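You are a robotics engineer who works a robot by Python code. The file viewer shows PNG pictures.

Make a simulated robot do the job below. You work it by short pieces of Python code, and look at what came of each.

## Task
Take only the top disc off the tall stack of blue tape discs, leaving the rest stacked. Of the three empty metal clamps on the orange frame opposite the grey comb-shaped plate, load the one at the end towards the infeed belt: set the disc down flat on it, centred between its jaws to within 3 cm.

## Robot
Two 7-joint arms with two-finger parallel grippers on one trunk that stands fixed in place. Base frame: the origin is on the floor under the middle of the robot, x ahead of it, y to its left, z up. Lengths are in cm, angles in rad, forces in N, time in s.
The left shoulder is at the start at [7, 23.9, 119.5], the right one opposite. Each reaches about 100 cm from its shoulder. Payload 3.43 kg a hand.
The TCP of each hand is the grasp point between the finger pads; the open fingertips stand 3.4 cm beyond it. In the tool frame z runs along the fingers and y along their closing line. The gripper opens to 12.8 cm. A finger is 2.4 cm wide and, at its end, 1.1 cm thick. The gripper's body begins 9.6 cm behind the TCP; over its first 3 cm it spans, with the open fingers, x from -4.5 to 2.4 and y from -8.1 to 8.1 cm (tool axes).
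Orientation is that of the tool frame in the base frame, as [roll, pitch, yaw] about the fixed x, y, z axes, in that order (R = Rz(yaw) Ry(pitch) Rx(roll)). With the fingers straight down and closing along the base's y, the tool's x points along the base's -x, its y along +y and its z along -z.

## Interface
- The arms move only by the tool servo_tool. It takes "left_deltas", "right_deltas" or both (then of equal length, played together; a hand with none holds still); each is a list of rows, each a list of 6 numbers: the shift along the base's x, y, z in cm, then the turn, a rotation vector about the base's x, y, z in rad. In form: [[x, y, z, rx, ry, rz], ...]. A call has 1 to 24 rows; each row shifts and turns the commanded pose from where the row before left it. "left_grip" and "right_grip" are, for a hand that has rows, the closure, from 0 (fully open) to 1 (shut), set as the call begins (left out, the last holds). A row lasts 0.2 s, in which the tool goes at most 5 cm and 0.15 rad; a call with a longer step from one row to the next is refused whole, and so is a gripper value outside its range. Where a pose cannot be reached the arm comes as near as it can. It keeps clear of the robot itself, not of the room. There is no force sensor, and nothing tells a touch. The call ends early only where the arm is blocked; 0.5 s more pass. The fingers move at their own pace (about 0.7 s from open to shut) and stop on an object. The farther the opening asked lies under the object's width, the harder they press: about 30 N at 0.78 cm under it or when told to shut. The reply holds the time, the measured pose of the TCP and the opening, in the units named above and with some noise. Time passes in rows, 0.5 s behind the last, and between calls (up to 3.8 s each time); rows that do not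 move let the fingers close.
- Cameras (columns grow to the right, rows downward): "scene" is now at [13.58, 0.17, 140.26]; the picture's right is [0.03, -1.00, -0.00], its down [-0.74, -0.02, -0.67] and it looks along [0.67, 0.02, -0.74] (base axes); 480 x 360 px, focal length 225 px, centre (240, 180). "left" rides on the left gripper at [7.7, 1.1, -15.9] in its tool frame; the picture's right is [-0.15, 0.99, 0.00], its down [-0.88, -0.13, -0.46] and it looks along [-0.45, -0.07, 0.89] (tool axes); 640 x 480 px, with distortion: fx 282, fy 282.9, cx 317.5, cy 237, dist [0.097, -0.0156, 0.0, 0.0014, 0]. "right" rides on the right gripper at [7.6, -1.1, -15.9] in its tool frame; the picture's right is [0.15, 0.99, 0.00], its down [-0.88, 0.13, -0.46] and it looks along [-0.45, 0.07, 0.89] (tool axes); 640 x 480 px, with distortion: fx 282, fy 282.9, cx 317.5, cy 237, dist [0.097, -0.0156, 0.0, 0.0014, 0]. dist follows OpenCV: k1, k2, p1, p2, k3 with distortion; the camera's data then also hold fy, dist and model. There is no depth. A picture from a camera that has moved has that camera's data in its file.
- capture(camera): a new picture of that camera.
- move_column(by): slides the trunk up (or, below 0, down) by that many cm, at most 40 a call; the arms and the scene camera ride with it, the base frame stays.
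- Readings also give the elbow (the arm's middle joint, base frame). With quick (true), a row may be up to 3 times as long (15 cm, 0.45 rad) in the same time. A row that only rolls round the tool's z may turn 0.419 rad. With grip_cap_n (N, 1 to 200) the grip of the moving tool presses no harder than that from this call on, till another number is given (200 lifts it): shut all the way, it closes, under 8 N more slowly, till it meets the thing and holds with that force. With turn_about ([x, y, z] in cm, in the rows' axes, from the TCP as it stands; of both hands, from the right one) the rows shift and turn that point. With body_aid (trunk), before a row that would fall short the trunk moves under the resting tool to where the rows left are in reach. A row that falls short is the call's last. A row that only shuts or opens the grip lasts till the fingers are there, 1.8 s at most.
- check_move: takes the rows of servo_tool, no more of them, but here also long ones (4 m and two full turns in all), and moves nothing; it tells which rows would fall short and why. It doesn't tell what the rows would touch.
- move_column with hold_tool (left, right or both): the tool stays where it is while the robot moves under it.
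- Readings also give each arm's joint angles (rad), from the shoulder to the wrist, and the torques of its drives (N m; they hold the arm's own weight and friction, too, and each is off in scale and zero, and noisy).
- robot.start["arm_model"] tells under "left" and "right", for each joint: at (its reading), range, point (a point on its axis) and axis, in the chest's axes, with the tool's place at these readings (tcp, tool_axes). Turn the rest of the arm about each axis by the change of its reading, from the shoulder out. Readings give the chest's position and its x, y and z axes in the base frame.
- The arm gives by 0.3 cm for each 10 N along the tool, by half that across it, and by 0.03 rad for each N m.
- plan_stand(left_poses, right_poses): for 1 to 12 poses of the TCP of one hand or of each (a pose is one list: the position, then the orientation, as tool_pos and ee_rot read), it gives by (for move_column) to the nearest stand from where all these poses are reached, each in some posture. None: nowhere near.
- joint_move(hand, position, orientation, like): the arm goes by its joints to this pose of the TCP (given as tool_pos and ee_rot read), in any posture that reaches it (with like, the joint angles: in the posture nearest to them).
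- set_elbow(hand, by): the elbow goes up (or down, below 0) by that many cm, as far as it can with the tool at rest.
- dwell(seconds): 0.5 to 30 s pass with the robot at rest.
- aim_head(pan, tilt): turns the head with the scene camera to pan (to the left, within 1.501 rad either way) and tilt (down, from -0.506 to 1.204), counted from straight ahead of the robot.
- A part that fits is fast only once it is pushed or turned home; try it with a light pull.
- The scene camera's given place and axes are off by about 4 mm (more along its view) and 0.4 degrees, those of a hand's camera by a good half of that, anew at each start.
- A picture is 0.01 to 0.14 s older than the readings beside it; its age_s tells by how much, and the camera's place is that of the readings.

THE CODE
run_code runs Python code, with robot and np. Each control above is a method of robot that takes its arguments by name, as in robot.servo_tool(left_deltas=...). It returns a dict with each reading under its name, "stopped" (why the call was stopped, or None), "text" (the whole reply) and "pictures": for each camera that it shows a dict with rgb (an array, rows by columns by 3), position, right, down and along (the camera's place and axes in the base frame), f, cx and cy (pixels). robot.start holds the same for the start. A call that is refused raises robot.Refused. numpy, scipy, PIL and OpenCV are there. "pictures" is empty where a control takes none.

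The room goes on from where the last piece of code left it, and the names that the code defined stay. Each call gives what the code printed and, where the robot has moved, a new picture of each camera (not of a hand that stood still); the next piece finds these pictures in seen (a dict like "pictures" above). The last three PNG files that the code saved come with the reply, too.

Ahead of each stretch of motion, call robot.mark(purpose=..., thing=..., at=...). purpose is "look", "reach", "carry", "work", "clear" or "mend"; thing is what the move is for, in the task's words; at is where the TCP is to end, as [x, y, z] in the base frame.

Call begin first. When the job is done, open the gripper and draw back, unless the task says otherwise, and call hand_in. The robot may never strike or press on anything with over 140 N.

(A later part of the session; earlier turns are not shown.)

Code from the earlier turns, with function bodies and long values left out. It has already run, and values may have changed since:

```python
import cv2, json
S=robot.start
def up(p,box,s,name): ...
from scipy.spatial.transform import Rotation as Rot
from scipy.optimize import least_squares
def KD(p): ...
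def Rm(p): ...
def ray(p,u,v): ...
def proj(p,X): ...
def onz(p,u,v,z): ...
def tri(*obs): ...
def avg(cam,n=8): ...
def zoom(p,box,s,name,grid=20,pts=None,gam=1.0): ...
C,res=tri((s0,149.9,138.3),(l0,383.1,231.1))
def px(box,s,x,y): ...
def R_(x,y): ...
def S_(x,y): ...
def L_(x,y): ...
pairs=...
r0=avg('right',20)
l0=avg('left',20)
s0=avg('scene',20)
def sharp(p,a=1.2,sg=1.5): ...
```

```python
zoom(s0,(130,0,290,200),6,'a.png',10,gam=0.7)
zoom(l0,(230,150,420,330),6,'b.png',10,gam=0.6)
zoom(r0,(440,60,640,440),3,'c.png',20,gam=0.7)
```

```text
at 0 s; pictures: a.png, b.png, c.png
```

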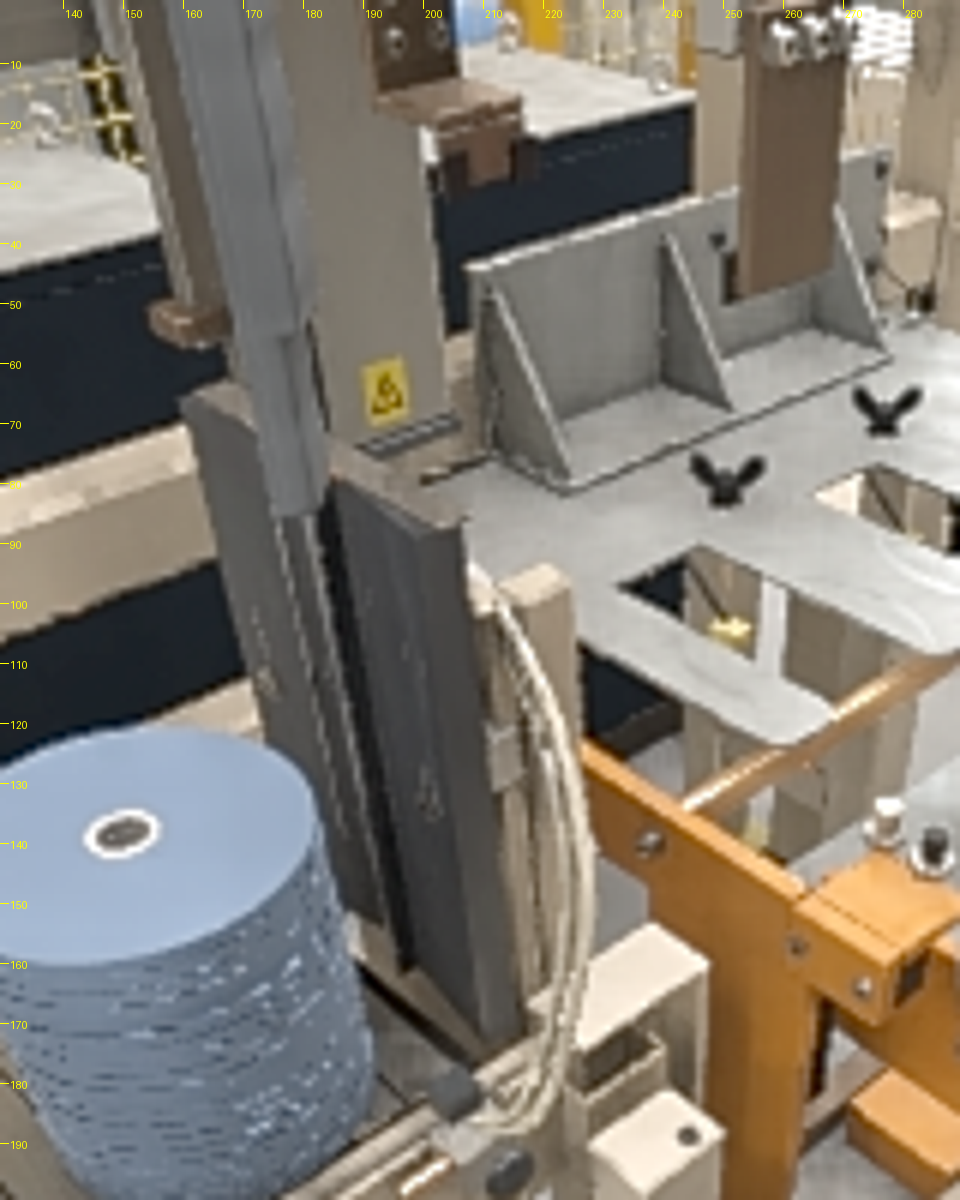

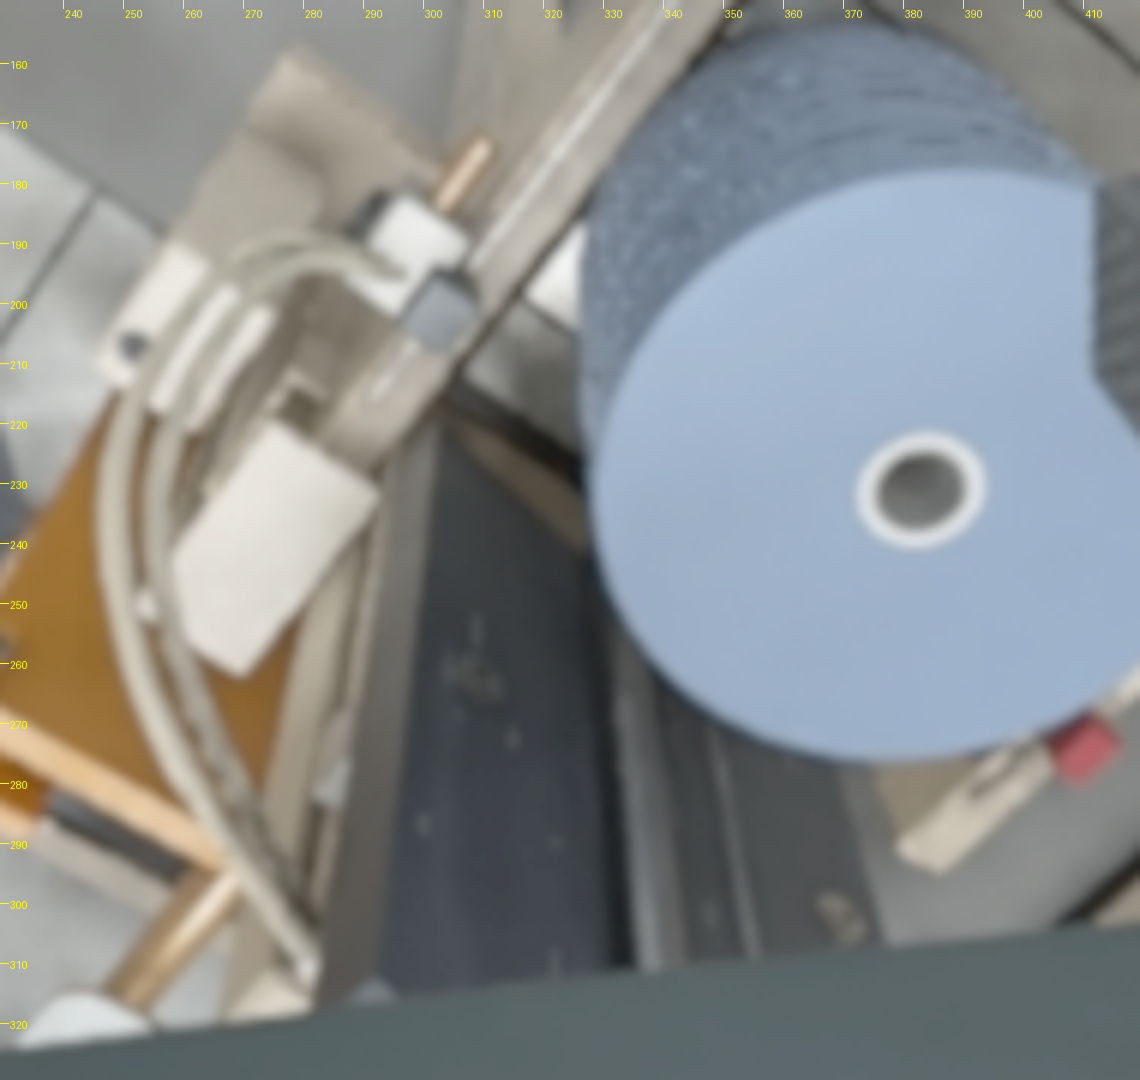

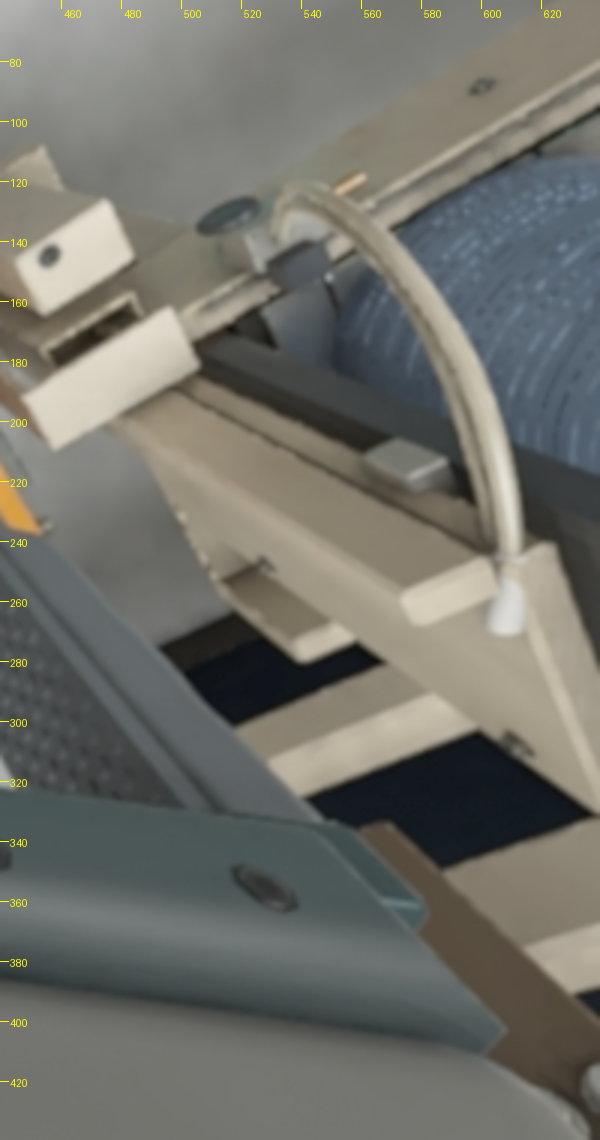

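```python
def S_(x,y): return (s0,*px((130,0),6,x,y))
def L_(x,y): return (l0,*px((230,150),6,x,y))
def R_(x,y): return (r0,*px((440,60),3,x,y))
pairs={'plate near top':(S_(420,535),L_(372,985)),'plate near bottom':(S_(482,1035),L_(440,428)),
'mark1':(S_(428,800),L_(476,678)),'mark2':(S_(266,675),L_(842,918)),
'cable top':(S_(482,578),L_(308,965),R_(505,615)),
'beige top':(S_(535,585),R_(450,590)),
'dot':(S_(688,1136),L_(133,346),R_(48,256)),
'copper tip':(S_(402,1190),L_(485,145),R_(362,180)),
'grey block':(S_(505,728),R_(405,457),L_(332,780)),
'belt line':((s0,156.7,208.9),(l0,362.3,139.5)),
}
for k,o in pairs.items():
    X,r=tri(*o);print(k,X.round(1),r)
def azline(p,u,v):
    o,d=ray(p,u,v);return o,d
def vert(*obs):
    A=[];b=[]
    for p,u,v in obs:
        o,d=ray(p,u,v);n=np.array([-d[1],d[0]]);n/=np.linalg.norm(n);A.append(n);b.append(n@o[:2])
    return np.linalg.lstsq(np.array(A),np.array(b),rcond=None)[0]
for n,(x,y) in {'a':(420,535),'b':(465,530),'c':(335,478),'d':(185,400),'e':(230,380),'f':(250,440)}.items():
    for z in (110,112,114): print(n,onz(*S_(x,y),z).round(1),end=' ')
    print()
for uv in [(0,221),(60,190),(120,160),(0,310),(100,250),(190,190)]:
    print(uv,onz(s0,*uv,78).round(1))
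```

```text
plate near top [ 66.7  11.6 114.2] [0.16, 0.16]
plate near bottom [66.  11.9 85.6] [0.15, 0.15]
mark1 [ 67.9  13.3 100.2] [0.17, 0.17]
mark2 [ 77.7  23.3 101. ] [0.18, 0.18]
cable top [ 71.9   9.3 109. ] [1.01, 1.39, 0.88]
beige top [ 72.4   7.4 108.8] [0.49, 0.49]
dot [63.7 -0.3 79.2] [0.6, 0.31, 0.44]
copper tip [56.9 15.  82.5] [0.5, 0.26, 0.4]
grey block [ 68.9   8.9 102.8] [0.95, 1.12, 0.29]
belt line [51.2 26.  84.9] [0.18, 0.18]
a [ 75.5  13.4 110. ] a [ 71.4  12.5 112. ] a [ 67.3  11.6 114. ] 
b [ 76.1  11.3 110. ] b [ 71.9  10.6 112. ] b [ 67.8   9.8 114. ] 
c [ 81.5  18.5 110. ] c [ 77.   17.3 112. ] c [ 72.5  16.1 114. ] 
d [ 90.9  28.7 110. ] d [ 85.8  26.8 112. ] d [ 80.7  24.9 114. ] 
e [ 93.8  26.9 110. ] e [ 88.5  25.1 112. ] e [ 83.2  23.3 114. ] 
f [ 85.8  23.9 110. ] f [ 81.1  22.3 112. ] f [ 76.3  20.7 114. ] 
(0, 221) [50.  77.9 78. ]
(60, 190) [63.1 65.9 78. ]
(120, 160) [79.2 50.5 78. ]
(0, 310) [25.3 59.3 78. ]
(100, 250) [41.2 41.6 78. ]
(190, 190) [64.4 19.4 78. ]
at 0 s; pictures: none, as the robot has not moved
```

```python
robot.mark(purpose='look',thing='space over the stack of blue tape discs',at=[49.15,17.84,126.94])
r=robot.aim_head(pan=0.03,tilt=0.42);print(r['text'])
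s1=avg('scene',12)
zoom(s1,(0,0,480,360),3,'a.png',20,gam=0.8)
```

```text
time: 1.3
left_tool_pos: [49.2, 17.81, 126.97]
left_ee_rot: [-3.14, -0.003, -3.14]
left_opening: 12.84
left_joint angles: [1.974, 0.625, -1.229, 1.833, 2.08, -2.011, 1.382]
left_joint torques: [23.39, -2.3, 6.92, -4.49, 0.0, 0.13, 0.12]
left_elbow: [40.12, 46.31, 134.99]
right_tool_pos: [64.9, -29.78, 126.64]
right_ee_rot: [3.141, -0.003, 3.141]
right_opening: 12.79
right_joint angles: [2.016, 0.644, -1.473, 1.283, -1.314, 2.012, -2.428]
right_joint torques: [17.88, -3.82, 9.55, -2.85, -0.38, 0.06, -0.3]
right_elbow: [39.61, -47.09, 135.49]
trunk travel left (down, up): [-67.5, 26.5]
chest position: [0.52, -0.03, 119.34]
chest axes: [[1.0, 0.0, -0.0043], [0.0, 1.0, 0.0003], [0.0043, -0.0003, 1.0]]
head pan, tilt: [0.03, 0.421]
at 1 s; pictures: scene, a.png
```

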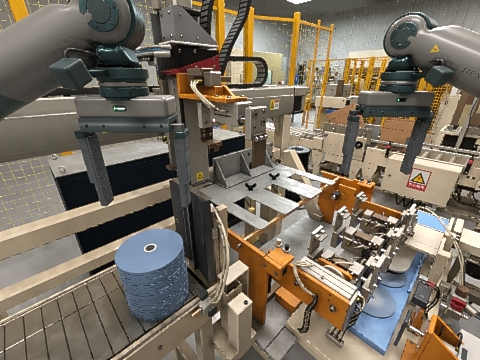

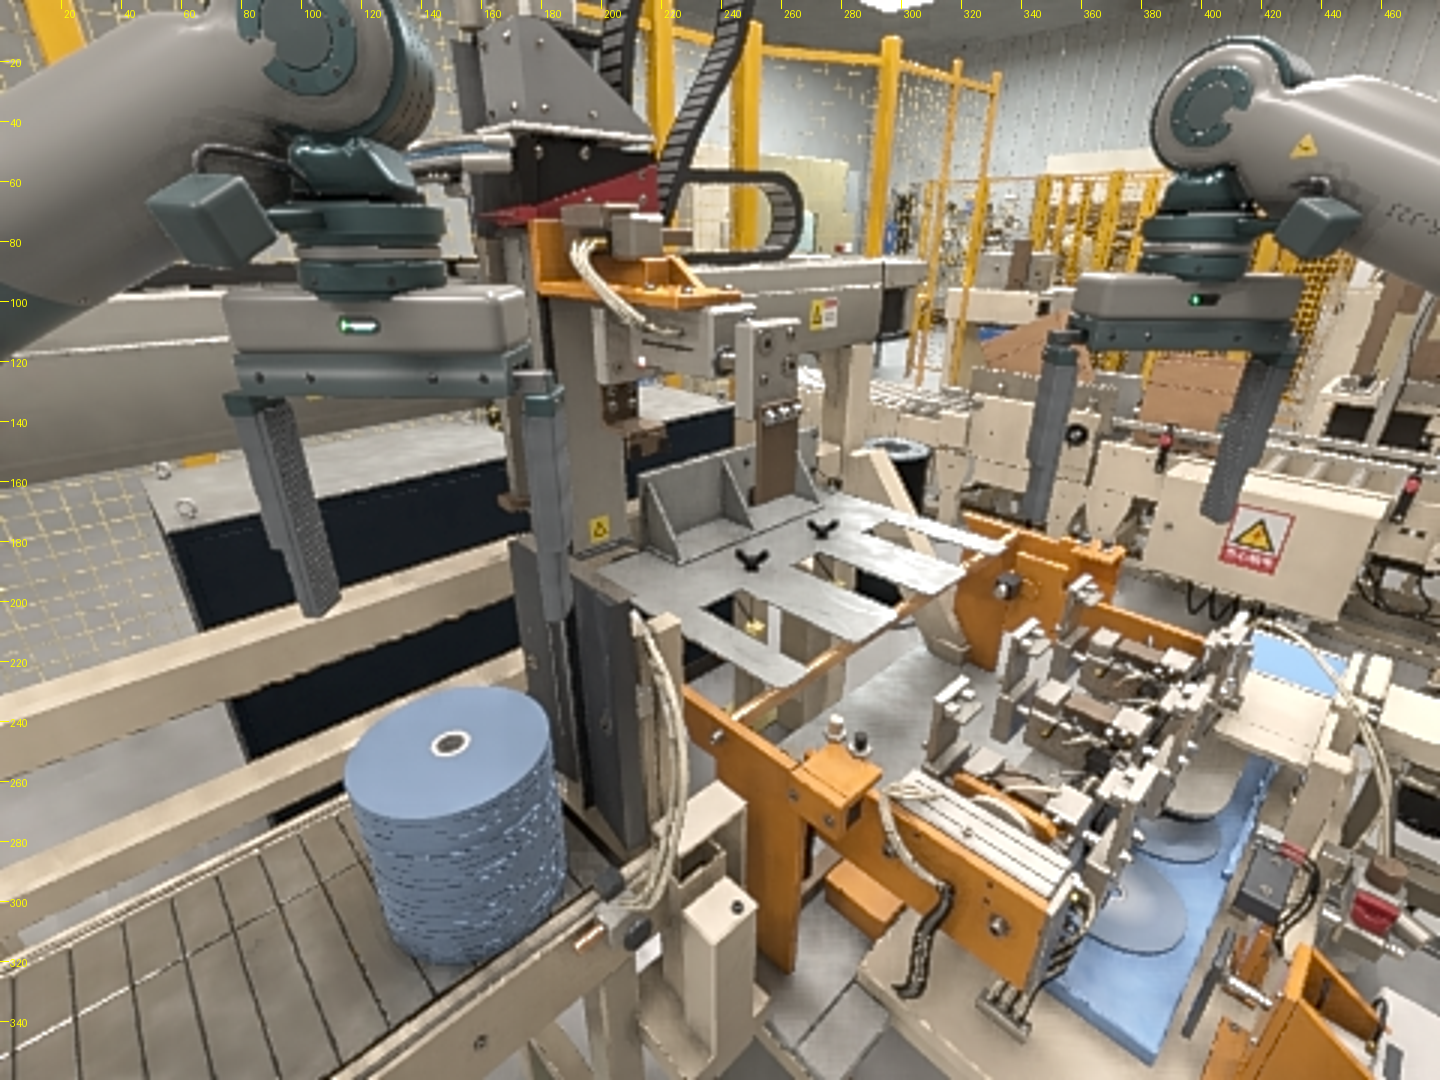

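```python
print({k:np.round(s1[k],3) for k in ['position','right','down','along']})
print('brown bar',tri((s0,253.5,48.5),(r0,561,335)),tri((s0,268,44),(r0,561,335)),tri((s0,253.5,48.5),(r0,570,333)))
print('hole',tri((s1,149.6,247.5),(l0,383.1,231.1)))
AM=S['arm_model']
chest0=np.array(S['chest position']);chestR=np.array(S['chest axes']).T
def fk(h,q,dz=0):
    m=AM[h];R=np.eye(3);t=np.zeros(3);pts=[];axs=[]
    for i in range(7):
        p=np.array(m['point'][i]);a=np.array(m['axis'][i]);a=a/np.linalg.norm(a)
        pts.append(R@p+t);axs.append(R@a)
        Ri=Rot.from_rotvec(a*(q[i]-m['at'][i])).as_matrix()
        t=t+R@(p-Ri@p);R=R@Ri
    c=chest0+[0,0,dz]
    P=chestR@(R@np.array(m['tcp'])+t)+c
    RR=chestR@R@np.array(m['tool_axes']).T
    return P,RR,np.array([chestR@p+c for p in pts])
for h in ['left','right']:
    P,RR,pts=fk(h,S[h+'_joint angles']);print(P.round(2),RR.round(3),pts.round(1))
def ik(h,P,R,q0,dz=0,w=0.02):
    m=AM[h];lo,hi=np.array(m['range']).T
    def f(q):
        p,r,_=fk(h,q,dz)
        return np.r_[p-P,30*Rot.from_matrix(r@R.T).as_rotvec(),w*(q-q0)]
    s=least_squares(f,np.clip(q0,lo+1e-3,hi-1e-3),bounds=(lo,hi))
    return s.x,np.linalg.norm(s.fun[:6])
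def Rhor(yaw,ysign,pitch=0):
    z=np.array([np.cos(yaw)*np.cos(pitch),np.sin(yaw)*np.cos(pitch),-np.sin(pitch)])
    up=np.array([np.cos(yaw)*np.sin(pitch),np.sin(yaw)*np.sin(pitch),np.cos(pitch)])
    y=ysign*up;return np.c_[np.cross(y,z),y,z]
def rpy(R): return Rot.from_matrix(R).as_euler('xyz')
def Rof(e): return Rot.from_euler('xyz',e).as_matrix()
def sim(h,way,q,dz=0,n=8,show=True):
    P0,R0,_=fk(h,q,dz);lo,hi=np.array(AM[h]['range']).T
    for P,R in way:
        rv=Rot.from_matrix(R@R0.T).as_rotvec();worst=0;mm=9
        for i in range(1,n+1):
            q,e=ik(h,P0+(np.array(P)-P0)*i/n,Rot.from_rotvec(rv*i/n).as_matrix()@R0,q,dz);worst=max(worst,e);mm=min(mm,np.min(np.minimum(q-lo,hi-q)))
        pts=fk(h,q,dz)[2]
        if show: print(h,np.round(P,1),'err',round(worst,2),'q',q.round(2),'margin',round(mm,2),'elbow',pts[3].round(0),'wrist',pts[5].round(0))
        P0,R0=np.array(P),R
    return q
qL=np.array(S['left_joint angles']);qR=np.array(S['right_joint angles'])
C=np.array([62.6,26.2,102.1]);K=np.array([78,-34.8,90.])
d=np.deg2rad
for ys in (1,-1):
    print('left carry',ys)
    a=np.array([.707,-.707,0])
    sim('left',[(C-a*20+[0,0,0],Rhor(d(-45),ys)),(C-a*13,Rhor(d(-45),ys)),([40,15,106],Rhor(d(-45),ys)),(K-a*8,Rhor(d(-45),ys))],qL)
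    print('right carry',ys)
    b=np.array([.707,.707,0])
    sim('right',[(C-b*20,Rhor(d(45),ys)),(C-b*13,Rhor(d(45),ys)),([55,0,106],Rhor(d(10),ys)),(K-a*8,Rhor(d(-45),ys))],qR)
```

```text
{'position': array([ 14.96,   0.23, 143.88]), 'right': array([ 0.029, -1.   , -0.   ]), 'down': array([-0.412, -0.012, -0.911]), 'along': array([ 0.911,  0.027, -0.412])}
brown bar (array([ 77.18287211,  -1.88292746, 119.39590829]), [0.61, 0.61]) (array([ 75.03007535,  -5.09500832, 121.49535783]), [0.18, 0.18]) (array([ 76.36322212,  -1.80388072, 119.75529262]), [0.5, 0.5])
hole (array([ 62.7510389 ,  26.40028102, 101.63469936]), [0.03, 0.03])
[ 48.58  17.86 126.89] [[-1.    -0.001  0.003]
 [-0.001  1.    -0.001]
 [-0.003 -0.001 -1.   ]] [[  7.   16.3 119.4]
 [  7.   23.9 119.4]
 [ 16.6  31.5 123.5]
 [ 40.1  46.6 134.7]
 [ 44.6  38.2 140.7]
 [ 48.5  17.9 150.5]
 [ 48.5  17.9 145. ]]
[ 64.37 -29.85 126.85] [[-1.     0.001  0.003]
 [ 0.001  1.     0.   ]
 [-0.003  0.    -1.   ]] [[  7.  -16.3 119.4]
 [  7.  -23.9 119.4]
 [ 16.3 -31.7 123.8]
 [ 39.5 -47.1 135.2]
 [ 48.7 -43.4 140.6]
 [ 64.3 -29.8 150.4]
 [ 64.3 -29.8 145. ]]
left carry 1
left [ 48.5  40.3 102.1] err 5.52 q [-0.81  2.28 -0.52  2.09 -1.75 -1.48  1.54] margin 0.0 elbow [ 28.  57. 136.] wrist [ 32.  57. 102.]
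left [ 53.4  35.4 102.1] err 0.0 q [-0.89  2.35 -0.33  2.1  -1.61 -1.4   1.51] margin 0.22 elbow [ 32.  55. 135.] wrist [ 37.  52. 102.]
left [ 40  15 106] err 6.85 q [-1.15  2.41 -0.    2.51 -1.47 -1.4   0.94] margin 0.0 elbow [ 37.  53. 129.] wrist [ 29.  36. 101.]
left [ 72.3 -29.1  90. ] err 36.19 q [-1.15  2.57  0.86  2.1  -0.53 -0.46  0.81] margin 0.0 elbow [ 42.  45. 133.] wrist [ 51.  18. 115.]
right carry 1
right [ 48.5  12.1 102.1] err 0.0 q [-0.01 -0.23 -0.54  2.37 -2.86  0.98 -1.94] margin 0.0 elbow [  9. -13.  78.] wrist [ 32.  -5. 102.]
right [ 53.4  17.  102.1] err 0.0 q [ 0.06 -0.36 -0.51  2.18 -2.86  0.93 -2.03] margin 0.0 elbow [12. -7. 80.] wrist [ 37.   0. 102.]
right [ 55   0 106] err 7.36 q [-0.09 -0.4  -0.2   2.4  -2.86  0.79 -2.18] margin 0.0 elbow [ 7. -7. 80.] wrist [ 33. -11. 101.]
right [ 72.3 -29.1  90. ] err 10.48 q [ 0.35 -0.4   0.29  1.42 -2.2  -0.59 -3.  ] margin 0.0 elbow [24. -8. 83.] wrist [ 57. -13.  83.]
left carry -1
left [ 48.5  40.3 102.1] err 1.15 q [ 2.35  1.97 -2.57  2.11  2.86 -0.49 -0.12] margin 0.0 elbow [ -2.  64. 107.] wrist [ 31.  57. 103.]
left [ 53.4  35.4 102.1] err 5.14 q [ 2.32  1.8  -2.57  2.2   2.86 -0.27 -0.03] margin 0.0 elbow [  3.  66. 112.] wrist [ 34.  53. 107.]
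left [ 40  15 106] err 6.82 q [-0.1   1.1  -0.38  2.51  2.86  0.08 -0.39] margin 0.0 elbow [ 8. 62. 99.] wrist [ 29.  35. 101.]
left [ 72.3 -29.1  90. ] err 4.49 q [ 0.72 -0.14 -1.03  1.17  2.58  0.24 -0.48] margin 0.0 elbow [36. 15. 89.] wrist [ 56. -12.  90.]
right carry -1
right [ 48.5  12.1 102.1] err 9.67 q [ 2.16 -0.4  -2.35  2.42 -2.86  1.77 -1.96] margin 0.0 elbow [ 40.  -5. 139.] wrist [ 27.   2. 109.]
right [ 53.4  17.  102.1] err 9.69 q [ 2.17 -0.4  -2.35  2.22 -2.86  1.56 -2.02] margin 0.0 elbow [ 40.  -5. 139.] wrist [ 32.   7. 109.]
right [ 55   0 106] err 8.19 q [ 2.06 -0.25 -2.56  2.41 -2.81  2.   -1.84] margin 0.0 elbow [ 44. -12. 136.] wrist [ 32.  -4. 106.]
right [ 72.3 -29.1  90. ] err 1.28 q [ 1.6   0.2  -2.55  1.62 -2.62  1.91 -2.07] margin 0.0 elbow [ 49. -31. 118.] wrist [ 56. -12.  90.]
at 1 s; pictures: none, as the robot has not moved
```

```python
zoom(s1,(140,50,280,200),8,'a.png',10,gam=0.8)
zoom(s0,(140,0,280,100),8,'b.png',10,gam=0.8)
zoom(r0,(520,280,640,480),5,'c.png',10,gam=0.7)
```

```text
at 1 s; pictures: a.png, b.png, c.png
```

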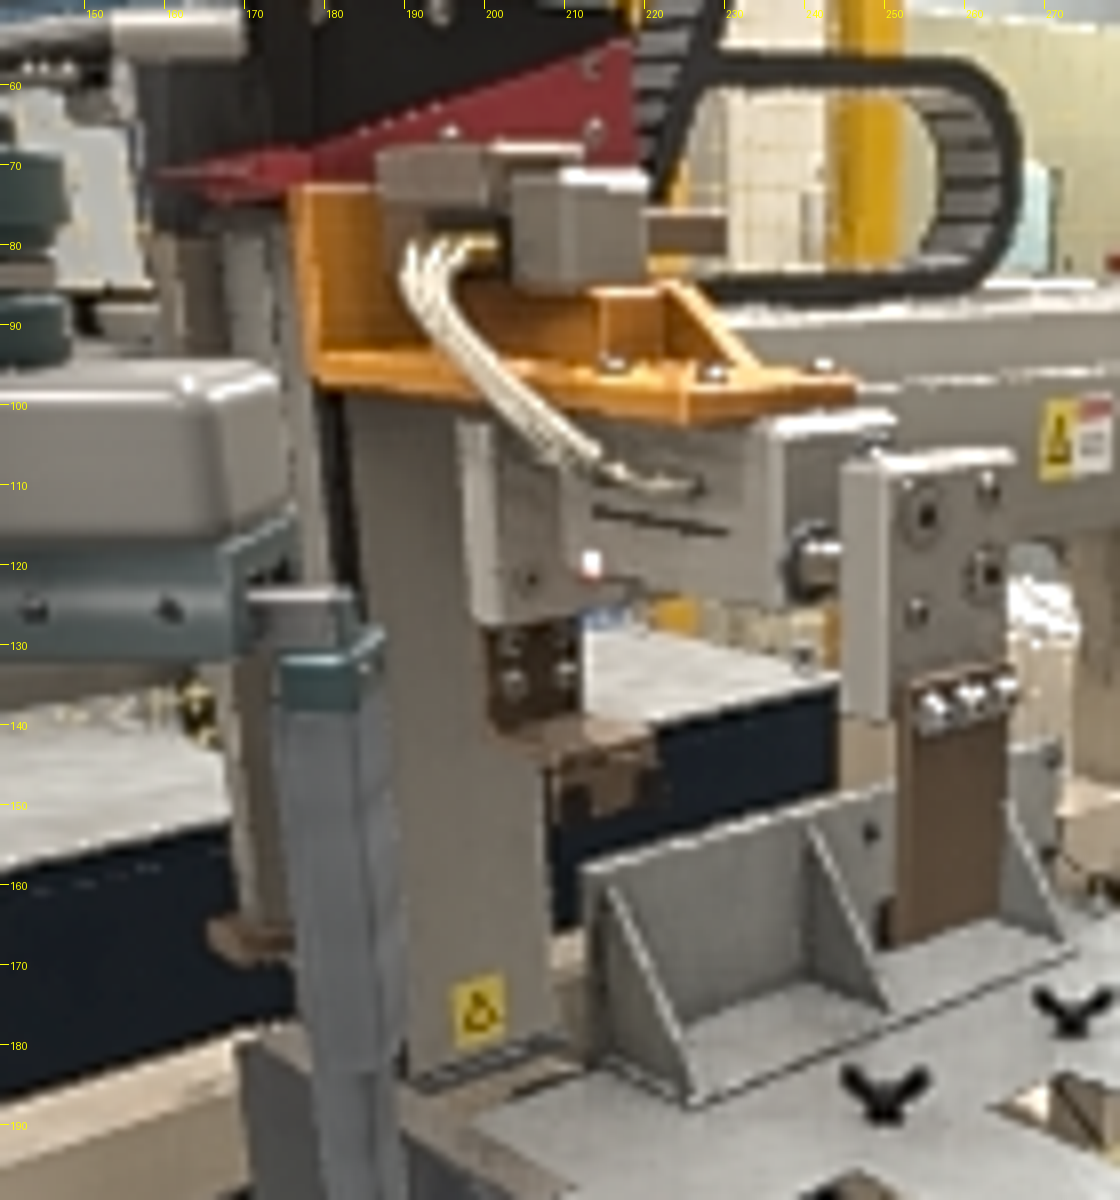

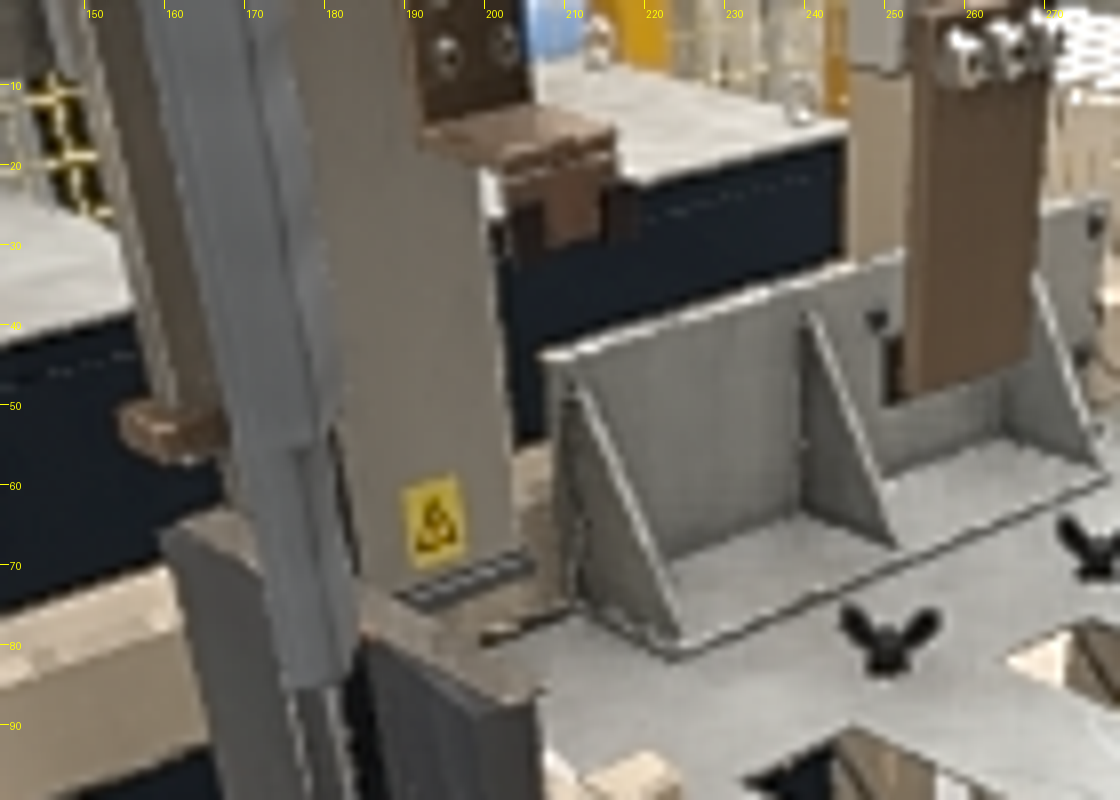

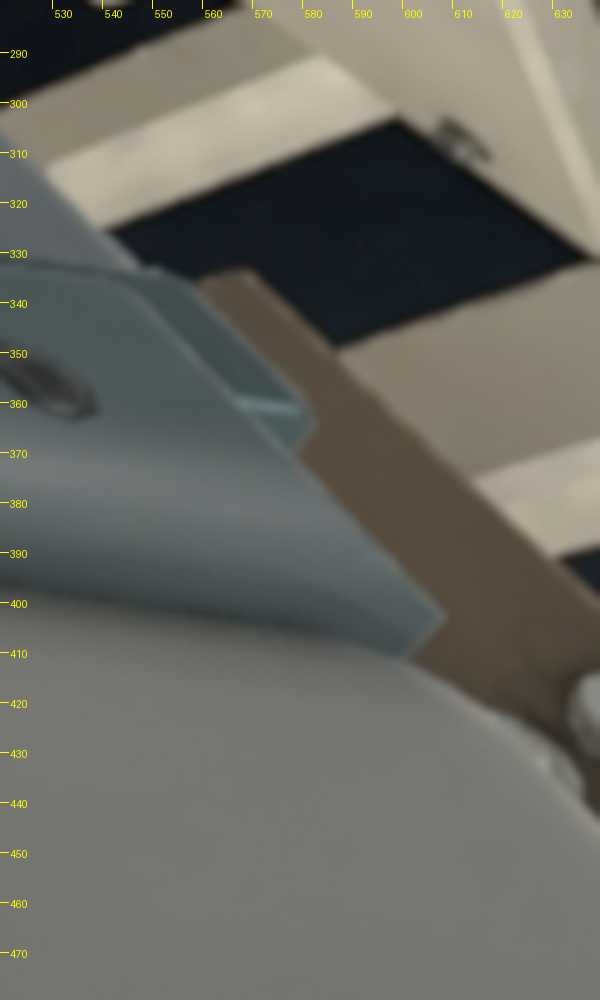

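```python
def A_(x,y): return (s1,*px((140,50),8,x,y))
def B_(x,y): return (s0,*px((140,0),8,x,y))
for k,o in {'foot':(A_(208,925),B_(120,408)),'foot2':(A_(250,965),B_(175,463)),'bolt':(A_(514,680),B_(446,55)),'brown bolt':(A_(935,705),B_(965,50)),'brown bottom':(A_(897,948),B_(908,395)),
 'plate far':(A_(237,1043),B_(162,535)),'sign':(A_(480,1010),B_(435,522)),'wing':(A_(885,1100),B_(888,652))}.items():
    X,r_=tri(*o);print(k,X.round(1),r_)
def S_(x,y): return (s0,*px((285,105),10,x,y))
def L_(x,y): return (l0,*px((0,170),4.5,x,y))
def R_(x,y): return (r0,*px((170,90),5.5,x,y))
for k,o in {'hose top':(S_(235,795),L_(740,272),R_(975,305)),'hose bot':(S_(40,1075),L_(940,167)),'bolt':(S_(368,890),L_(642,222),R_(878,200)),'orange corner':(S_(530,848),L_(498,235),R_(803,135)),
 'button':((s0,278,136),L_(932,572)),'black button':((s0,285,140),R_(1197,660))}.items():
    X,r_=tri(*o);e=X-K;print(k,X.round(1),r_,'along',round(e@[.707,-.707,0],1),'lat',round(e@[.707,.707,0],1))
rng=np.random.default_rng(0)
def allik(h,P,R,dz=0,n=25):
    lo,hi=np.array(AM[h]['range']).T;out=[]
    for i in range(n):
        q,e=ik(h,np.array(P),R,rng.uniform(lo,hi),dz,w=0.001)
        if e<.1: out.append((np.min(np.minimum(q-lo,hi-q)),q,fk(h,q,dz)[2][3]))
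    out.sort(key=lambda t:-t[0]);return out
a=np.array([.707,-.707,0]);b=np.array([.707,.707,0])
for h,P,yaw in [('right',C-b*13,45),('right',K-a*8,-45),('left',C-a*13,-45),('left',K-a*8,-45)]:
  for ys in (1,-1):
    print(h,P.round(0),yaw,ys)
    for m,q,el in allik(h,P,Rhor(d(yaw),ys))[:4]: print('   ',round(m,2),q.round(2),el.round(0))
```

```text
foot [ 97.1  31.8 112.7] [0.14, 0.14]
foot2 [ 98.7  30.5 110. ] [0.14, 0.14]
bolt [ 97.3  15.9 124.9] [0.08, 0.08]
brown bolt [ 76.9  -2.6 128.8] [0.08, 0.08]
brown bottom [ 73.9  -1.3 120.9] [0.03, 0.03]
plate far [ 79.4  24.6 114.5] [0.01, 0.01]
sign [100.1  19.5 107. ] [0.0, 0.0]
wing [122.   -2.   91.4] [0.0, 0.0]
hose top [ 66.7 -22.9  79.1] [0.5, 0.4, 0.34] along -16.3 lat 0.4
hose bot [ 68.  -19.   60.2] [0.03, 0.03] along -18.3 lat 4.1
bolt [ 63.6 -27.3  78. ] [0.4, 0.36, 0.25] along -15.5 lat -4.9
orange corner [ 61.5 -30.7  83.1] [0.22, 0.23, 0.14] along -14.6 lat -8.8
button [ 78.3 -11.5  91.9] [0.04, 0.04] along -16.3 lat 16.7
black button [ 75.8 -14.2  91.5] [0.7, 0.7] along -16.1 lat 13.0
right [ 53.  17. 102.] 45 1
    0.26 [ 0.22 -0.14 -0.69  2.18  0.11 -0.86  1.53] [ 18. -16.  79.]
    0.17 [ 1.47  0.18 -2.02  2.18  2.69  1.3   0.33] [ 49. -29. 114.]
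    0.12 [ 1.74 -0.   -2.31  2.18  2.74  1.47  0.7 ] [ 50. -21. 125.]
    0.04 [ 1.05  0.28 -1.58  2.18 -0.42 -1.08  2.97] [ 44. -33.  98.]
right [ 53.  17. 102.] 45 -1
    0.34 [ 0.47  0.1  -0.97  2.18 -0.14 -0.86 -1.04] [ 28. -26.  82.]
    0.34 [ 0.89  0.27 -1.41  2.18 -0.37 -1.01 -0.38] [ 40. -32.  93.]
    0.34 [ 1.16  0.27 -1.69  2.18 -0.44 -1.14 -0.04] [ 46. -32. 102.]
    0.34 [ 1.23  0.26 -1.77  2.18 -0.45 -1.17  0.04] [ 47. -32. 105.]
right [ 72. -29.  90.] -45 1
    0.44 [ 0.55  0.31 -0.78  1.61  2.17  1.56 -0.23] [ 31. -35.  85.]
    0.39 [ 0.59  0.34 -0.86  1.61  2.22  1.62 -0.19] [ 32. -36.  86.]
    0.3 [ 0.35 -0.04 -0.27  1.61 -1.31 -1.11  2.7 ] [ 25. -21.  80.]
    0.29 [ 0.36 -0.01 -0.3   1.61 -1.28 -1.15  2.72] [ 25. -23.  80.]
right [ 72. -29.  90.] -45 -1
    0.56 [ 0.47  0.22 -0.63  1.61 -1.07 -1.45 -0.3 ] [ 29. -31.  83.]
    0.27 [ 0.7   0.41 -1.05  1.61 -0.79 -1.74 -0.08] [ 34. -39.  89.]
    0.24 [ 0.74  0.43 -1.11  1.61 -0.75 -1.77 -0.05] [ 35. -39.  91.]
    0.23 [ 0.75  0.44 -1.13  1.61 -0.73 -1.78 -0.04] [ 35. -39.  91.]
left [ 53.  35. 102.] -45 1
    0.41 [-0.05  0.58  0.45  2.1  -1.37  0.99  0.78] [ 8. 49. 84.]
    0.41 [-0.13  0.72  0.37  2.1   1.88 -0.81 -2.42] [ 6. 53. 88.]
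    0.41 [-0.21  0.89  0.28  2.1  -1.09  0.61  0.59] [ 5. 58. 93.]
    0.41 [-0.23  0.93  0.26  2.1  -1.04  0.56  0.55] [ 4. 59. 94.]
left [ 53.  35. 102.] -45 -1
    0.41 [-0.11  1.53 -0.39  2.1  -2.33 -0.44 -1.16] [ 10.  67. 116.]
    0.41 [ 0.47  1.55 -0.99  2.1  -2.27 -0.47 -1.2 ] [ 10.  67. 117.]
    0.41 [ 0.76  1.56 -1.28  2.1  -2.26 -0.47 -1.21] [ 10.  67. 117.]
    0.41 [ 1.28  1.56 -1.81  2.1  -2.25 -0.48 -1.23] [ 10.  67. 118.]
left [ 72. -29.  90.] -45 1
    0.34 [ 0.94 -0.06 -1.42  1.18 -0.82 -0.44  0.19] [42. 18. 95.]
    0.32 [ 0.88 -0.08 -1.32  1.18 -0.8  -0.38  0.06] [40. 18. 93.]
    0.32 [ 1.19 -0.08 -1.86  1.18 -0.77 -0.67  0.61] [ 46.  17. 103.]
    0.23 [ 0.68 -0.17 -0.95  1.18 -0.4  -0.22 -0.73] [35. 14. 88.]
left [ 72. -29.  90.] -45 -1
    0.34 [ 1.11 -0.06 -1.72  1.17  2.34  0.6   0.49] [ 45.  18. 100.]
    0.33 [ 1.17 -0.08 -1.82  1.17 -0.78 -0.65 -2.56] [ 46.  18. 102.]
    0.31 [ 1.21 -0.09 -1.89  1.17  2.38  0.69  0.64] [ 46.  17. 104.]
    0.28 [ 0.76 -0.12 -1.09  1.17  2.5   0.27 -0.33] [37. 16. 90.]
at 1 s; pictures: none, as the robot has not moved
```

```python
Rg=Rhor(d(45),-1)
Ppre=C-b*18+[0,0,0]
print(Ppre,rpy(Rg))
for seed in ([1.16,0.27,-1.69,2.18,-0.44,-1.14,-0.04],[0.89,0.27,-1.41,2.18,-0.37,-1.01,-0.38]):
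    qp,e=ik('right',Ppre,Rg,np.array(seed));print(qp.round(2),e)
    for t in np.linspace(0,1,11):
        P,RR,pts=fk('right',qR+(qp-qR)*t);print(round(t,1),P.round(0),'z',RR[:,2].round(2),'x',RR[:,0].round(2),'el',pts[3].round(0),'wr',pts[5].round(0))
    sim('right',[(C-b*12.5,Rg),(C-b*21+[0,0,3],Rg),([57,-8,104],Rhor(d(10),-1)),(K-a*8+[0,0,8],Rhor(d(-45),-1)),(K-a*8,Rhor(d(-45),-1)),(K-a*16,Rhor(d(-45),-1))],qp)
Rl=Rot.from_rotvec([0,0,d(45)]).as_matrix()@Rof([np.pi,0,np.pi])
sim('left',[(C+b*10.5+[0,0,8],Rl),(C+b*10.5+[0,0,3],Rl),(C+b*4+[0,0,3],Rl),(C+b*6+[-5,8,18],Rl)],qL)
zoom(s1,(60,120,200,220),8,'a.png',10,gam=0.7)
zoom(l0,(180,170,480,300),4,'b.png',10,gam=0.6)
```

```text
[ 49.874  13.474 102.1  ] [-1.57079633  0.         -0.78539816]
[ 1.13  0.34 -1.72  2.32 -0.48 -1.21 -0.07] 3.0118293919972298e-06
0.0 [ 64. -30. 127.] z [ 0.  0. -1.] x [-1.  0. -0.] el [ 40. -47. 135.] wr [ 64. -30. 150.]
0.1 [ 67. -20. 121.] z [ 0.07  0.21 -0.98] x [-0.99  0.11 -0.05] el [ 41. -46. 132.] wr [ 65. -25. 144.]
0.2 [ 67. -10. 116.] z [ 0.07  0.44 -0.89] x [-0.97  0.24  0.04] el [ 43. -45. 129.] wr [ 65. -20. 137.]
0.3 [ 65.  -1. 113.] z [ 0.03  0.66 -0.75] x [-0.91  0.34  0.25] el [ 45. -44. 126.] wr [ 64. -16. 131.]
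0.4 [ 62.   7. 111.] z [-0.    0.83 -0.55] x [-0.76  0.36  0.54] el [ 46. -43. 123.] wr [ 62. -13. 124.]
0.5 [ 58.  13. 111.] z [ 0.    0.94 -0.33] x [-0.5   0.28  0.82] el [ 46. -41. 119.] wr [ 58. -10. 119.]
0.6 [ 56.  16. 111.] z [ 0.06  0.99 -0.11] x [-0.14  0.12  0.98] el [ 47. -40. 116.] wr [ 54.  -7. 114.]
0.7 [ 54.  18. 111.] z [0.19 0.98 0.05] x [ 0.25 -0.1   0.96] el [ 47. -39. 112.] wr [ 49.  -5. 109.]
0.8 [ 53.  18. 109.] z [0.36 0.92 0.13] x [ 0.57 -0.34  0.75] el [ 46. -38. 109.] wr [ 44.  -4. 106.]
0.9 [ 52.  16. 106.] z [0.55 0.83 0.11] x [ 0.74 -0.55  0.39] el [ 46. -36. 105.] wr [ 39.  -3. 104.]
1.0 [ 50.  13. 102.] z [0.71 0.71 0.  ] x [ 0.71 -0.71 -0.  ] el [ 44. -35. 101.] wr [ 33.  -3. 102.]
right [ 53.8  17.4 102.1] err 0.0 q [ 1.16  0.27 -1.69  2.16 -0.43 -1.13 -0.04] margin 0.22 elbow [ 46. -32. 102.] wrist [ 37.   1. 102.]
right [ 47.8  11.4 105.1] err 0.0 q [ 1.17  0.36 -1.71  2.44 -0.42 -1.29 -0.11] margin 0.08 elbow [ 45. -36. 103.] wrist [ 31.  -5. 105.]
right [ 57  -8 104] err 0.0 q [ 1.09  0.6  -1.62  2.45 -0.51 -1.67 -0.11] margin 0.03 elbow [ 40. -45. 102.] wrist [ 34. -12. 104.]
right [ 72.3 -29.1  98. ] err 0.0 q [ 1.04  0.53 -1.4   1.75 -0.46 -1.98  0.03] margin 0.03 elbow [ 41. -43. 100.] wrist [ 56. -12.  98.]
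right [ 72.3 -29.1  90. ] err 0.0 q [ 0.94  0.49 -1.44  1.61 -0.51 -1.91  0.15] margin 0.03 elbow [ 39. -41.  97.] wrist [ 56. -12.  90.]
right [ 66.7 -23.5  90. ] err 0.0 q [ 0.78  0.4  -1.3   1.74 -0.74 -2.01 -0.04] margin 0.0 elbow [ 36. -38.  91.] wrist [50. -7. 90.]
[ 0.85  0.34 -1.43  2.32 -0.4  -1.07 -0.4 ] 2.81423690952647e-06
0.0 [ 64. -30. 127.] z [ 0.  0. -1.] x [-1.  0. -0.] el [ 40. -47. 135.] wr [ 64. -30. 150.]
0.1 [ 67. -20. 120.] z [ 0.04  0.23 -0.97] x [-1.    0.07 -0.03] el [ 42. -46. 132.] wr [ 66. -25. 143.]
0.2 [ 66.  -9. 115.] z [ 0.02  0.47 -0.88] x [-0.99  0.16  0.07] el [ 44. -45. 128.] wr [ 66. -21. 136.]
0.3 [ 63.  -0. 112.] z [-0.04  0.7  -0.72] x [-0.93  0.23  0.28] el [ 45. -44. 123.] wr [ 64. -17. 129.]
0.4 [ 60.   7. 111.] z [-0.08  0.87 -0.49] x [-0.8   0.24  0.55] el [ 46. -43. 119.] wr [ 62. -13. 122.]
0.5 [ 57.  13. 111.] z [-0.07  0.97 -0.24] x [-0.55  0.16  0.82] el [ 46. -41. 114.] wr [ 58. -10. 117.]
0.6 [ 54.  16. 112.] z [ 0.01  1.   -0.  ] x [-0.2   0.01  0.98] el [ 46. -40. 110.] wr [ 54.  -7. 112.]
0.7 [ 53.  17. 112.] z [0.17 0.97 0.16] x [ 0.19 -0.19  0.96] el [ 45. -39. 105.] wr [ 49.  -5. 108.]
0.8 [ 52.  17. 110.] z [0.37 0.9  0.22] x [ 0.53 -0.4   0.75] el [ 43. -38. 101.] wr [ 44.  -4. 105.]
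0.9 [ 52.  16. 107.] z [0.56 0.81 0.16] x [ 0.72 -0.57  0.4 ] el [ 41. -36.  96.] wr [ 38.  -3. 103.]
1.0 [ 50.  13. 102.] z [0.71 0.71 0.  ] x [ 0.71 -0.71 -0.  ] el [ 38. -35.  92.] wr [ 33.  -3. 102.]
right [ 53.8  17.4 102.1] err 0.0 q [ 0.89  0.26 -1.41  2.16 -0.37 -1.   -0.38] margin 0.22 elbow [ 40. -32.  93.] wrist [ 37.   1. 102.]
right [ 47.8  11.4 105.1] err 0.0 q [ 0.88  0.36 -1.41  2.44 -0.35 -1.17 -0.43] margin 0.08 elbow [ 39. -36.  94.] wrist [ 31.  -5. 105.]
right [ 57  -8 104] err 0.0 q [ 0.77  0.56 -1.26  2.45 -0.54 -1.5  -0.39] margin 0.03 elbow [ 34. -44.  93.] wrist [ 34. -12. 104.]
right [ 72.3 -29.1  98. ] err 0.0 q [ 0.8   0.45 -1.04  1.75 -0.72 -1.82 -0.22] margin 0.11 elbow [ 37. -40.  93.] wrist [ 56. -12.  98.]
right [ 72.3 -29.1  90. ] err 0.0 q [ 0.72  0.42 -1.08  1.61 -0.77 -1.75 -0.07] margin 0.19 elbow [ 35. -39.  90.] wrist [ 56. -12.  90.]
right [ 66.7 -23.5  90. ] err 0.0 q [ 0.67  0.36 -1.14  1.74 -0.86 -1.91 -0.14] margin 0.09 elbow [ 34. -36.  88.] wrist [50. -7. 90.]
left [ 70.   33.6 110.1] err 0.0 q [ 1.73  0.7  -1.44  1.29  1.62 -1.82  1.38] margin 0.01 elbow [ 41.  49. 125.] wrist [ 70.  34. 134.]
left [ 70.   33.6 105.1] err 0.0 q [ 1.66  0.73 -1.46  1.33  1.59 -1.75  1.4 ] margin 0.19 elbow [ 41.  50. 123.] wrist [ 70.  34. 129.]
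left [ 65.4  29.  105.1] err 0.0 q [ 1.65  0.75 -1.45  1.56  1.63 -1.75  1.6 ] margin 0.26 elbow [ 40.  51. 123.] wrist [ 65.  29. 129.]
left [ 61.8  38.4 120.1] err 0.0 q [ 1.87  0.86 -1.38  1.46  1.74 -2.01  1.44] margin 0.0 elbow [ 36.  54. 129.] wrist [ 62.  38. 144.]
at 1 s; pictures: a.png, b.png
```

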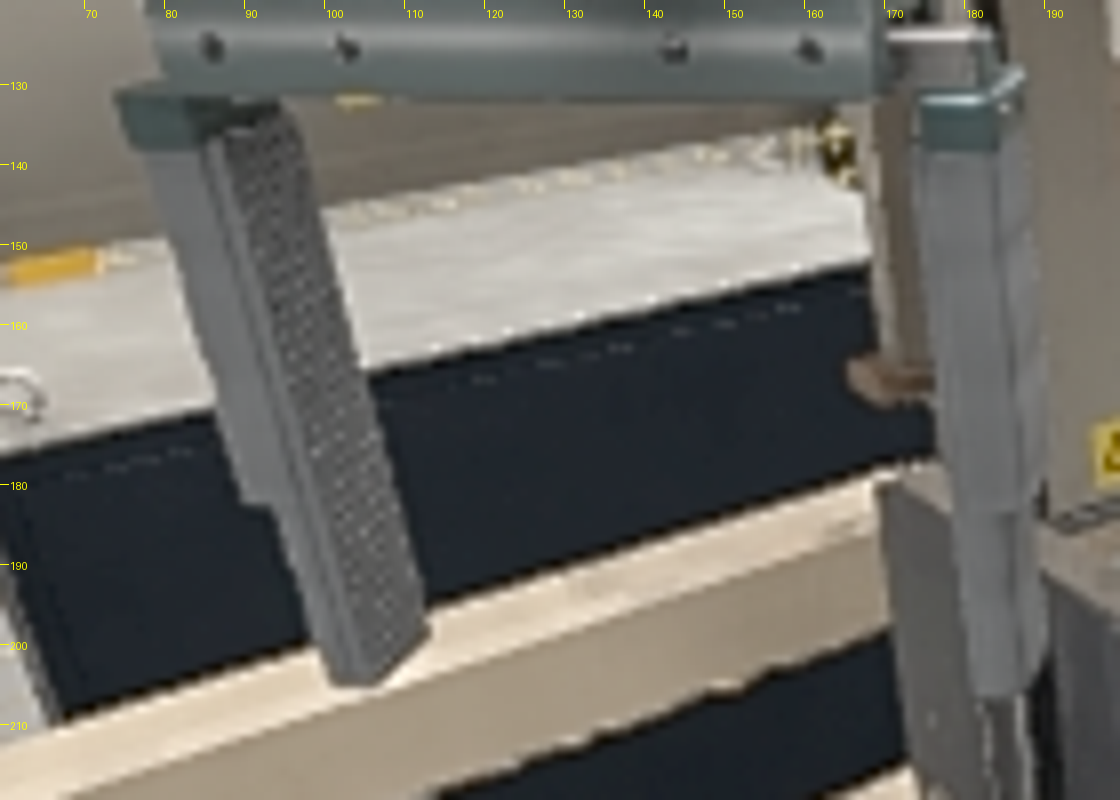

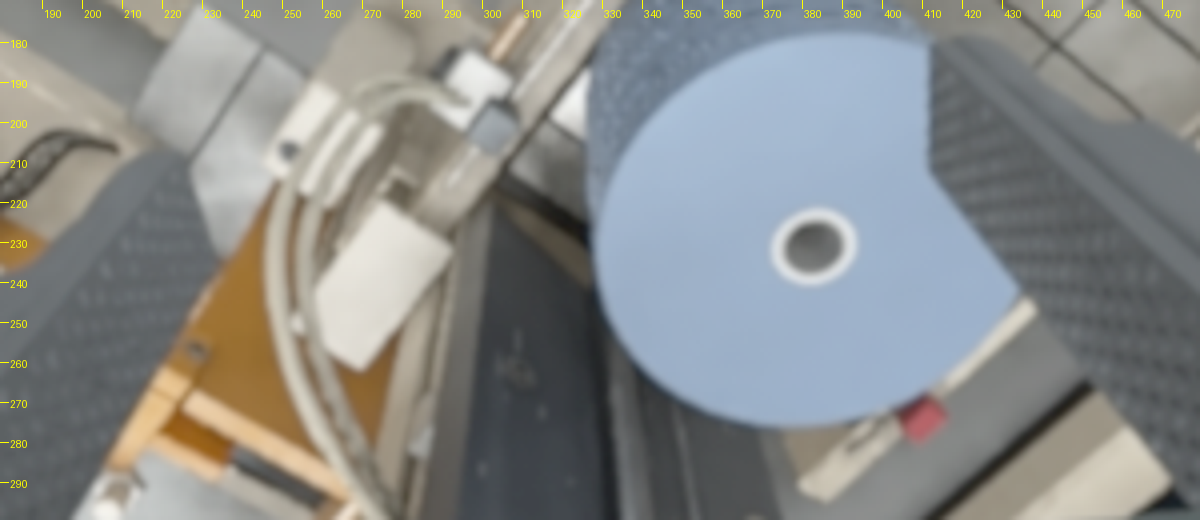

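```python
from scipy.spatial import cKDTree
# cable curve from the scene and left pictures
cl=[(281,311),(268,293),(256,272),(249,252),(247,235),(250,215),(258,200),(270,191),(283,190)]
cs=[(212,99),(219,110),(224,124),(227,140),(227,155),(225,170),(222,182),(216,187)]
cs=np.array(cs,float);csi=np.c_[np.interp(np.linspace(0,7,100),range(8),cs[:,0]),np.interp(np.linspace(0,7,100),range(8),cs[:,1])]
cab=[]
for u,v in cl:
    best=min((tri((l0,u,v),(s0,*w)) for w in csi),key=lambda t:t[1][0]);cab.append(best[0]);print(best[0].round(1),best[1])
def seg(p,q,n=20): return np.linspace(np.array(p,float),np.array(q,float),n)
ob=[]
for z in np.arange(85,102.2,1.7):
    for r_ in ([8.7] if z<101 else [8.7,6,3]): ob+= [np.c_[C[0]+r_*np.cos(np.arange(0,6.3,.15)),C[1]+r_*np.sin(np.arange(0,6.3,.15)),np.full(42,z)]]
stackpts=np.vstack(ob);ob=[]
for z in np.arange(85,114.6,1.47): ob+=[seg((66.5,11.6,z),(80.5,25,z)),seg((68,9.8,z),(82,23,z))]
ob+=[seg((72,7,80),(72,7,109)),seg((74,-2,120),(74,-2,142)),seg((76,-4.5,120),(76,-4.5,142)),seg((74,0,130),(92,18,130)),seg((72,2,140),(90,22,140))]
ob+=[seg(cab[i],cab[i+1],5) for i in range(len(cab)-1)]
ob+=[seg((62,13,87),(20,55,87),60),seg((78.3,-11.5,92),(75.8,-14.2,92),4),seg((72,-13,89),(92,7,89)),seg((61.5,-30.7,84),(76,-16,85),25),seg((66,2,84),(72,6,84))]
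OB=cKDTree(np.vstack(ob+[stackpts]))
def handpts(h,op=12.8):
    pts=[]
    for s in(-1,1):
        for z in np.arange(-9.6,3.5,1.3):
            for x in(-1.2,1.2): pts+=[(x,s*op/2,z),(x,s*(op/2+1.5),z)]
    for z in(-9.6,-12.6,-15.5):
        for y in np.linspace(-8.1,8.1,9): pts+=[(-4.5,y,z),(2.6,y,z)]
    for x in(5,10.5):
        for y in(-3.5,3.5):
            for z in(-13.5,-19): pts.append((x,y,z))
    return np.array(pts)
def clear(h,q,op=12.8,tree=None):
    tree=tree or OB
    P,RR,pts=fk(h,q)
    dh=tree.query(handpts(h,op)@RR.T+P)[0].min()
    da=(tree.query(np.vstack([seg(pts[3],pts[5],8),seg(pts[5],pts[6],3)]))[0]-6).min()
    return min(dh,da)
for P,yaw in [((48,-5,104),30),((46,-2,103),40),((46,5,103),45),((50,-12,105),20),((44,7,102),45),((48,-15,105),30)]:
  for seed in ([0.89,0.27,-1.41,2.18,-0.37,-1.01,-0.38],):
    q,e=ik('right',np.array(P,float),Rhor(d(yaw),-1),np.array(seed))
    print(P,yaw,q.round(2),round(e,2),[round(clear('right',qR+(q-qR)*t),1) for t in np.linspace(0,1,11)])
```

```text
[ 70.7   8.9 108.6] [0.0, 0.0]
[ 68.    7.2 107.2] [0.01, 0.01]
[ 64.6   5.9 106.1] [0.02, 0.02]
[ 61.8   5.2 104.6] [0.01, 0.01]
[ 59.9   4.8 102.5] [0.01, 0.01]
[57.9  5.  99. ] [0.03, 0.03]
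[57.   5.8 94.6] [0.02, 0.02]
[57.   7.3 90.2] [0.04, 0.04]
[58.2  9.1 87. ] [0.3, 0.3]
(48, -5, 104) 30 [ 0.07  0.28 -0.53  2.51 -0.02 -0.8  -1.29] 3.96 [np.float64(18.7), np.float64(10.4), np.float64(7.2), np.float64(5.9), np.float64(9.4), np.float64(10.5), np.float64(10.3), np.float64(8.1), np.float64(6.9), np.float64(3.8), np.float64(7.8)]
(46, -2, 103) 40 [ 0.17  0.46 -0.69  2.51  0.01 -0.72 -1.12] 3.21 [np.float64(18.7), np.float64(11.3), np.float64(7.8), np.float64(7.7), np.float64(9.1), np.float64(10.0), np.float64(8.5), np.float64(7.5), np.float64(5.1), np.float64(3.0), np.float64(7.7)]
(46, 5, 103) 45 [ 0.32  0.36 -0.88  2.51 -0.06 -0.9  -1.06] 0.73 [np.float64(18.7), np.float64(10.7), np.float64(6.8), np.float64(5.9), np.float64(8.7), np.float64(8.8), np.float64(7.7), np.float64(6.4), np.float64(7.3), np.float64(5.3), np.float64(7.3)]
(50, -12, 105) 20 [ 0.02  0.27 -0.36  2.51 -0.03 -0.79 -1.29] 4.91 [np.float64(18.7), np.float64(10.4), np.float64(7.3), np.float64(6.4), np.float64(9.3), np.float64(11.0), np.float64(13.0), np.float64(11.2), np.float64(10.2), np.float64(10.9), np.float64(14.3)]
(44, 7, 102) 45 [ 0.21  0.26 -0.87  2.51 -0.09 -0.9  -1.18] 0.71 [np.float64(18.7), np.float64(10.2), np.float64(6.6), np.float64(4.8), np.float64(7.7), np.float64(8.4), np.float64(6.5), np.float64(6.9), np.float64(8.3), np.float64(7.3), np.float64(9.6)]
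(48, -15, 105) 30 [ 0.07  0.78 -0.43  2.51 -0.   -0.54 -0.84] 4.93 [np.float64(18.7), np.float64(12.9), np.float64(9.9), np.float64(9.5), np.float64(9.9), np.float64(10.4), np.float64(11.4), np.float64(11.9), np.float64(12.4), np.float64(14.7), np.float64(17.9)]
at 1 s; pictures: none, as the robot has not moved
```

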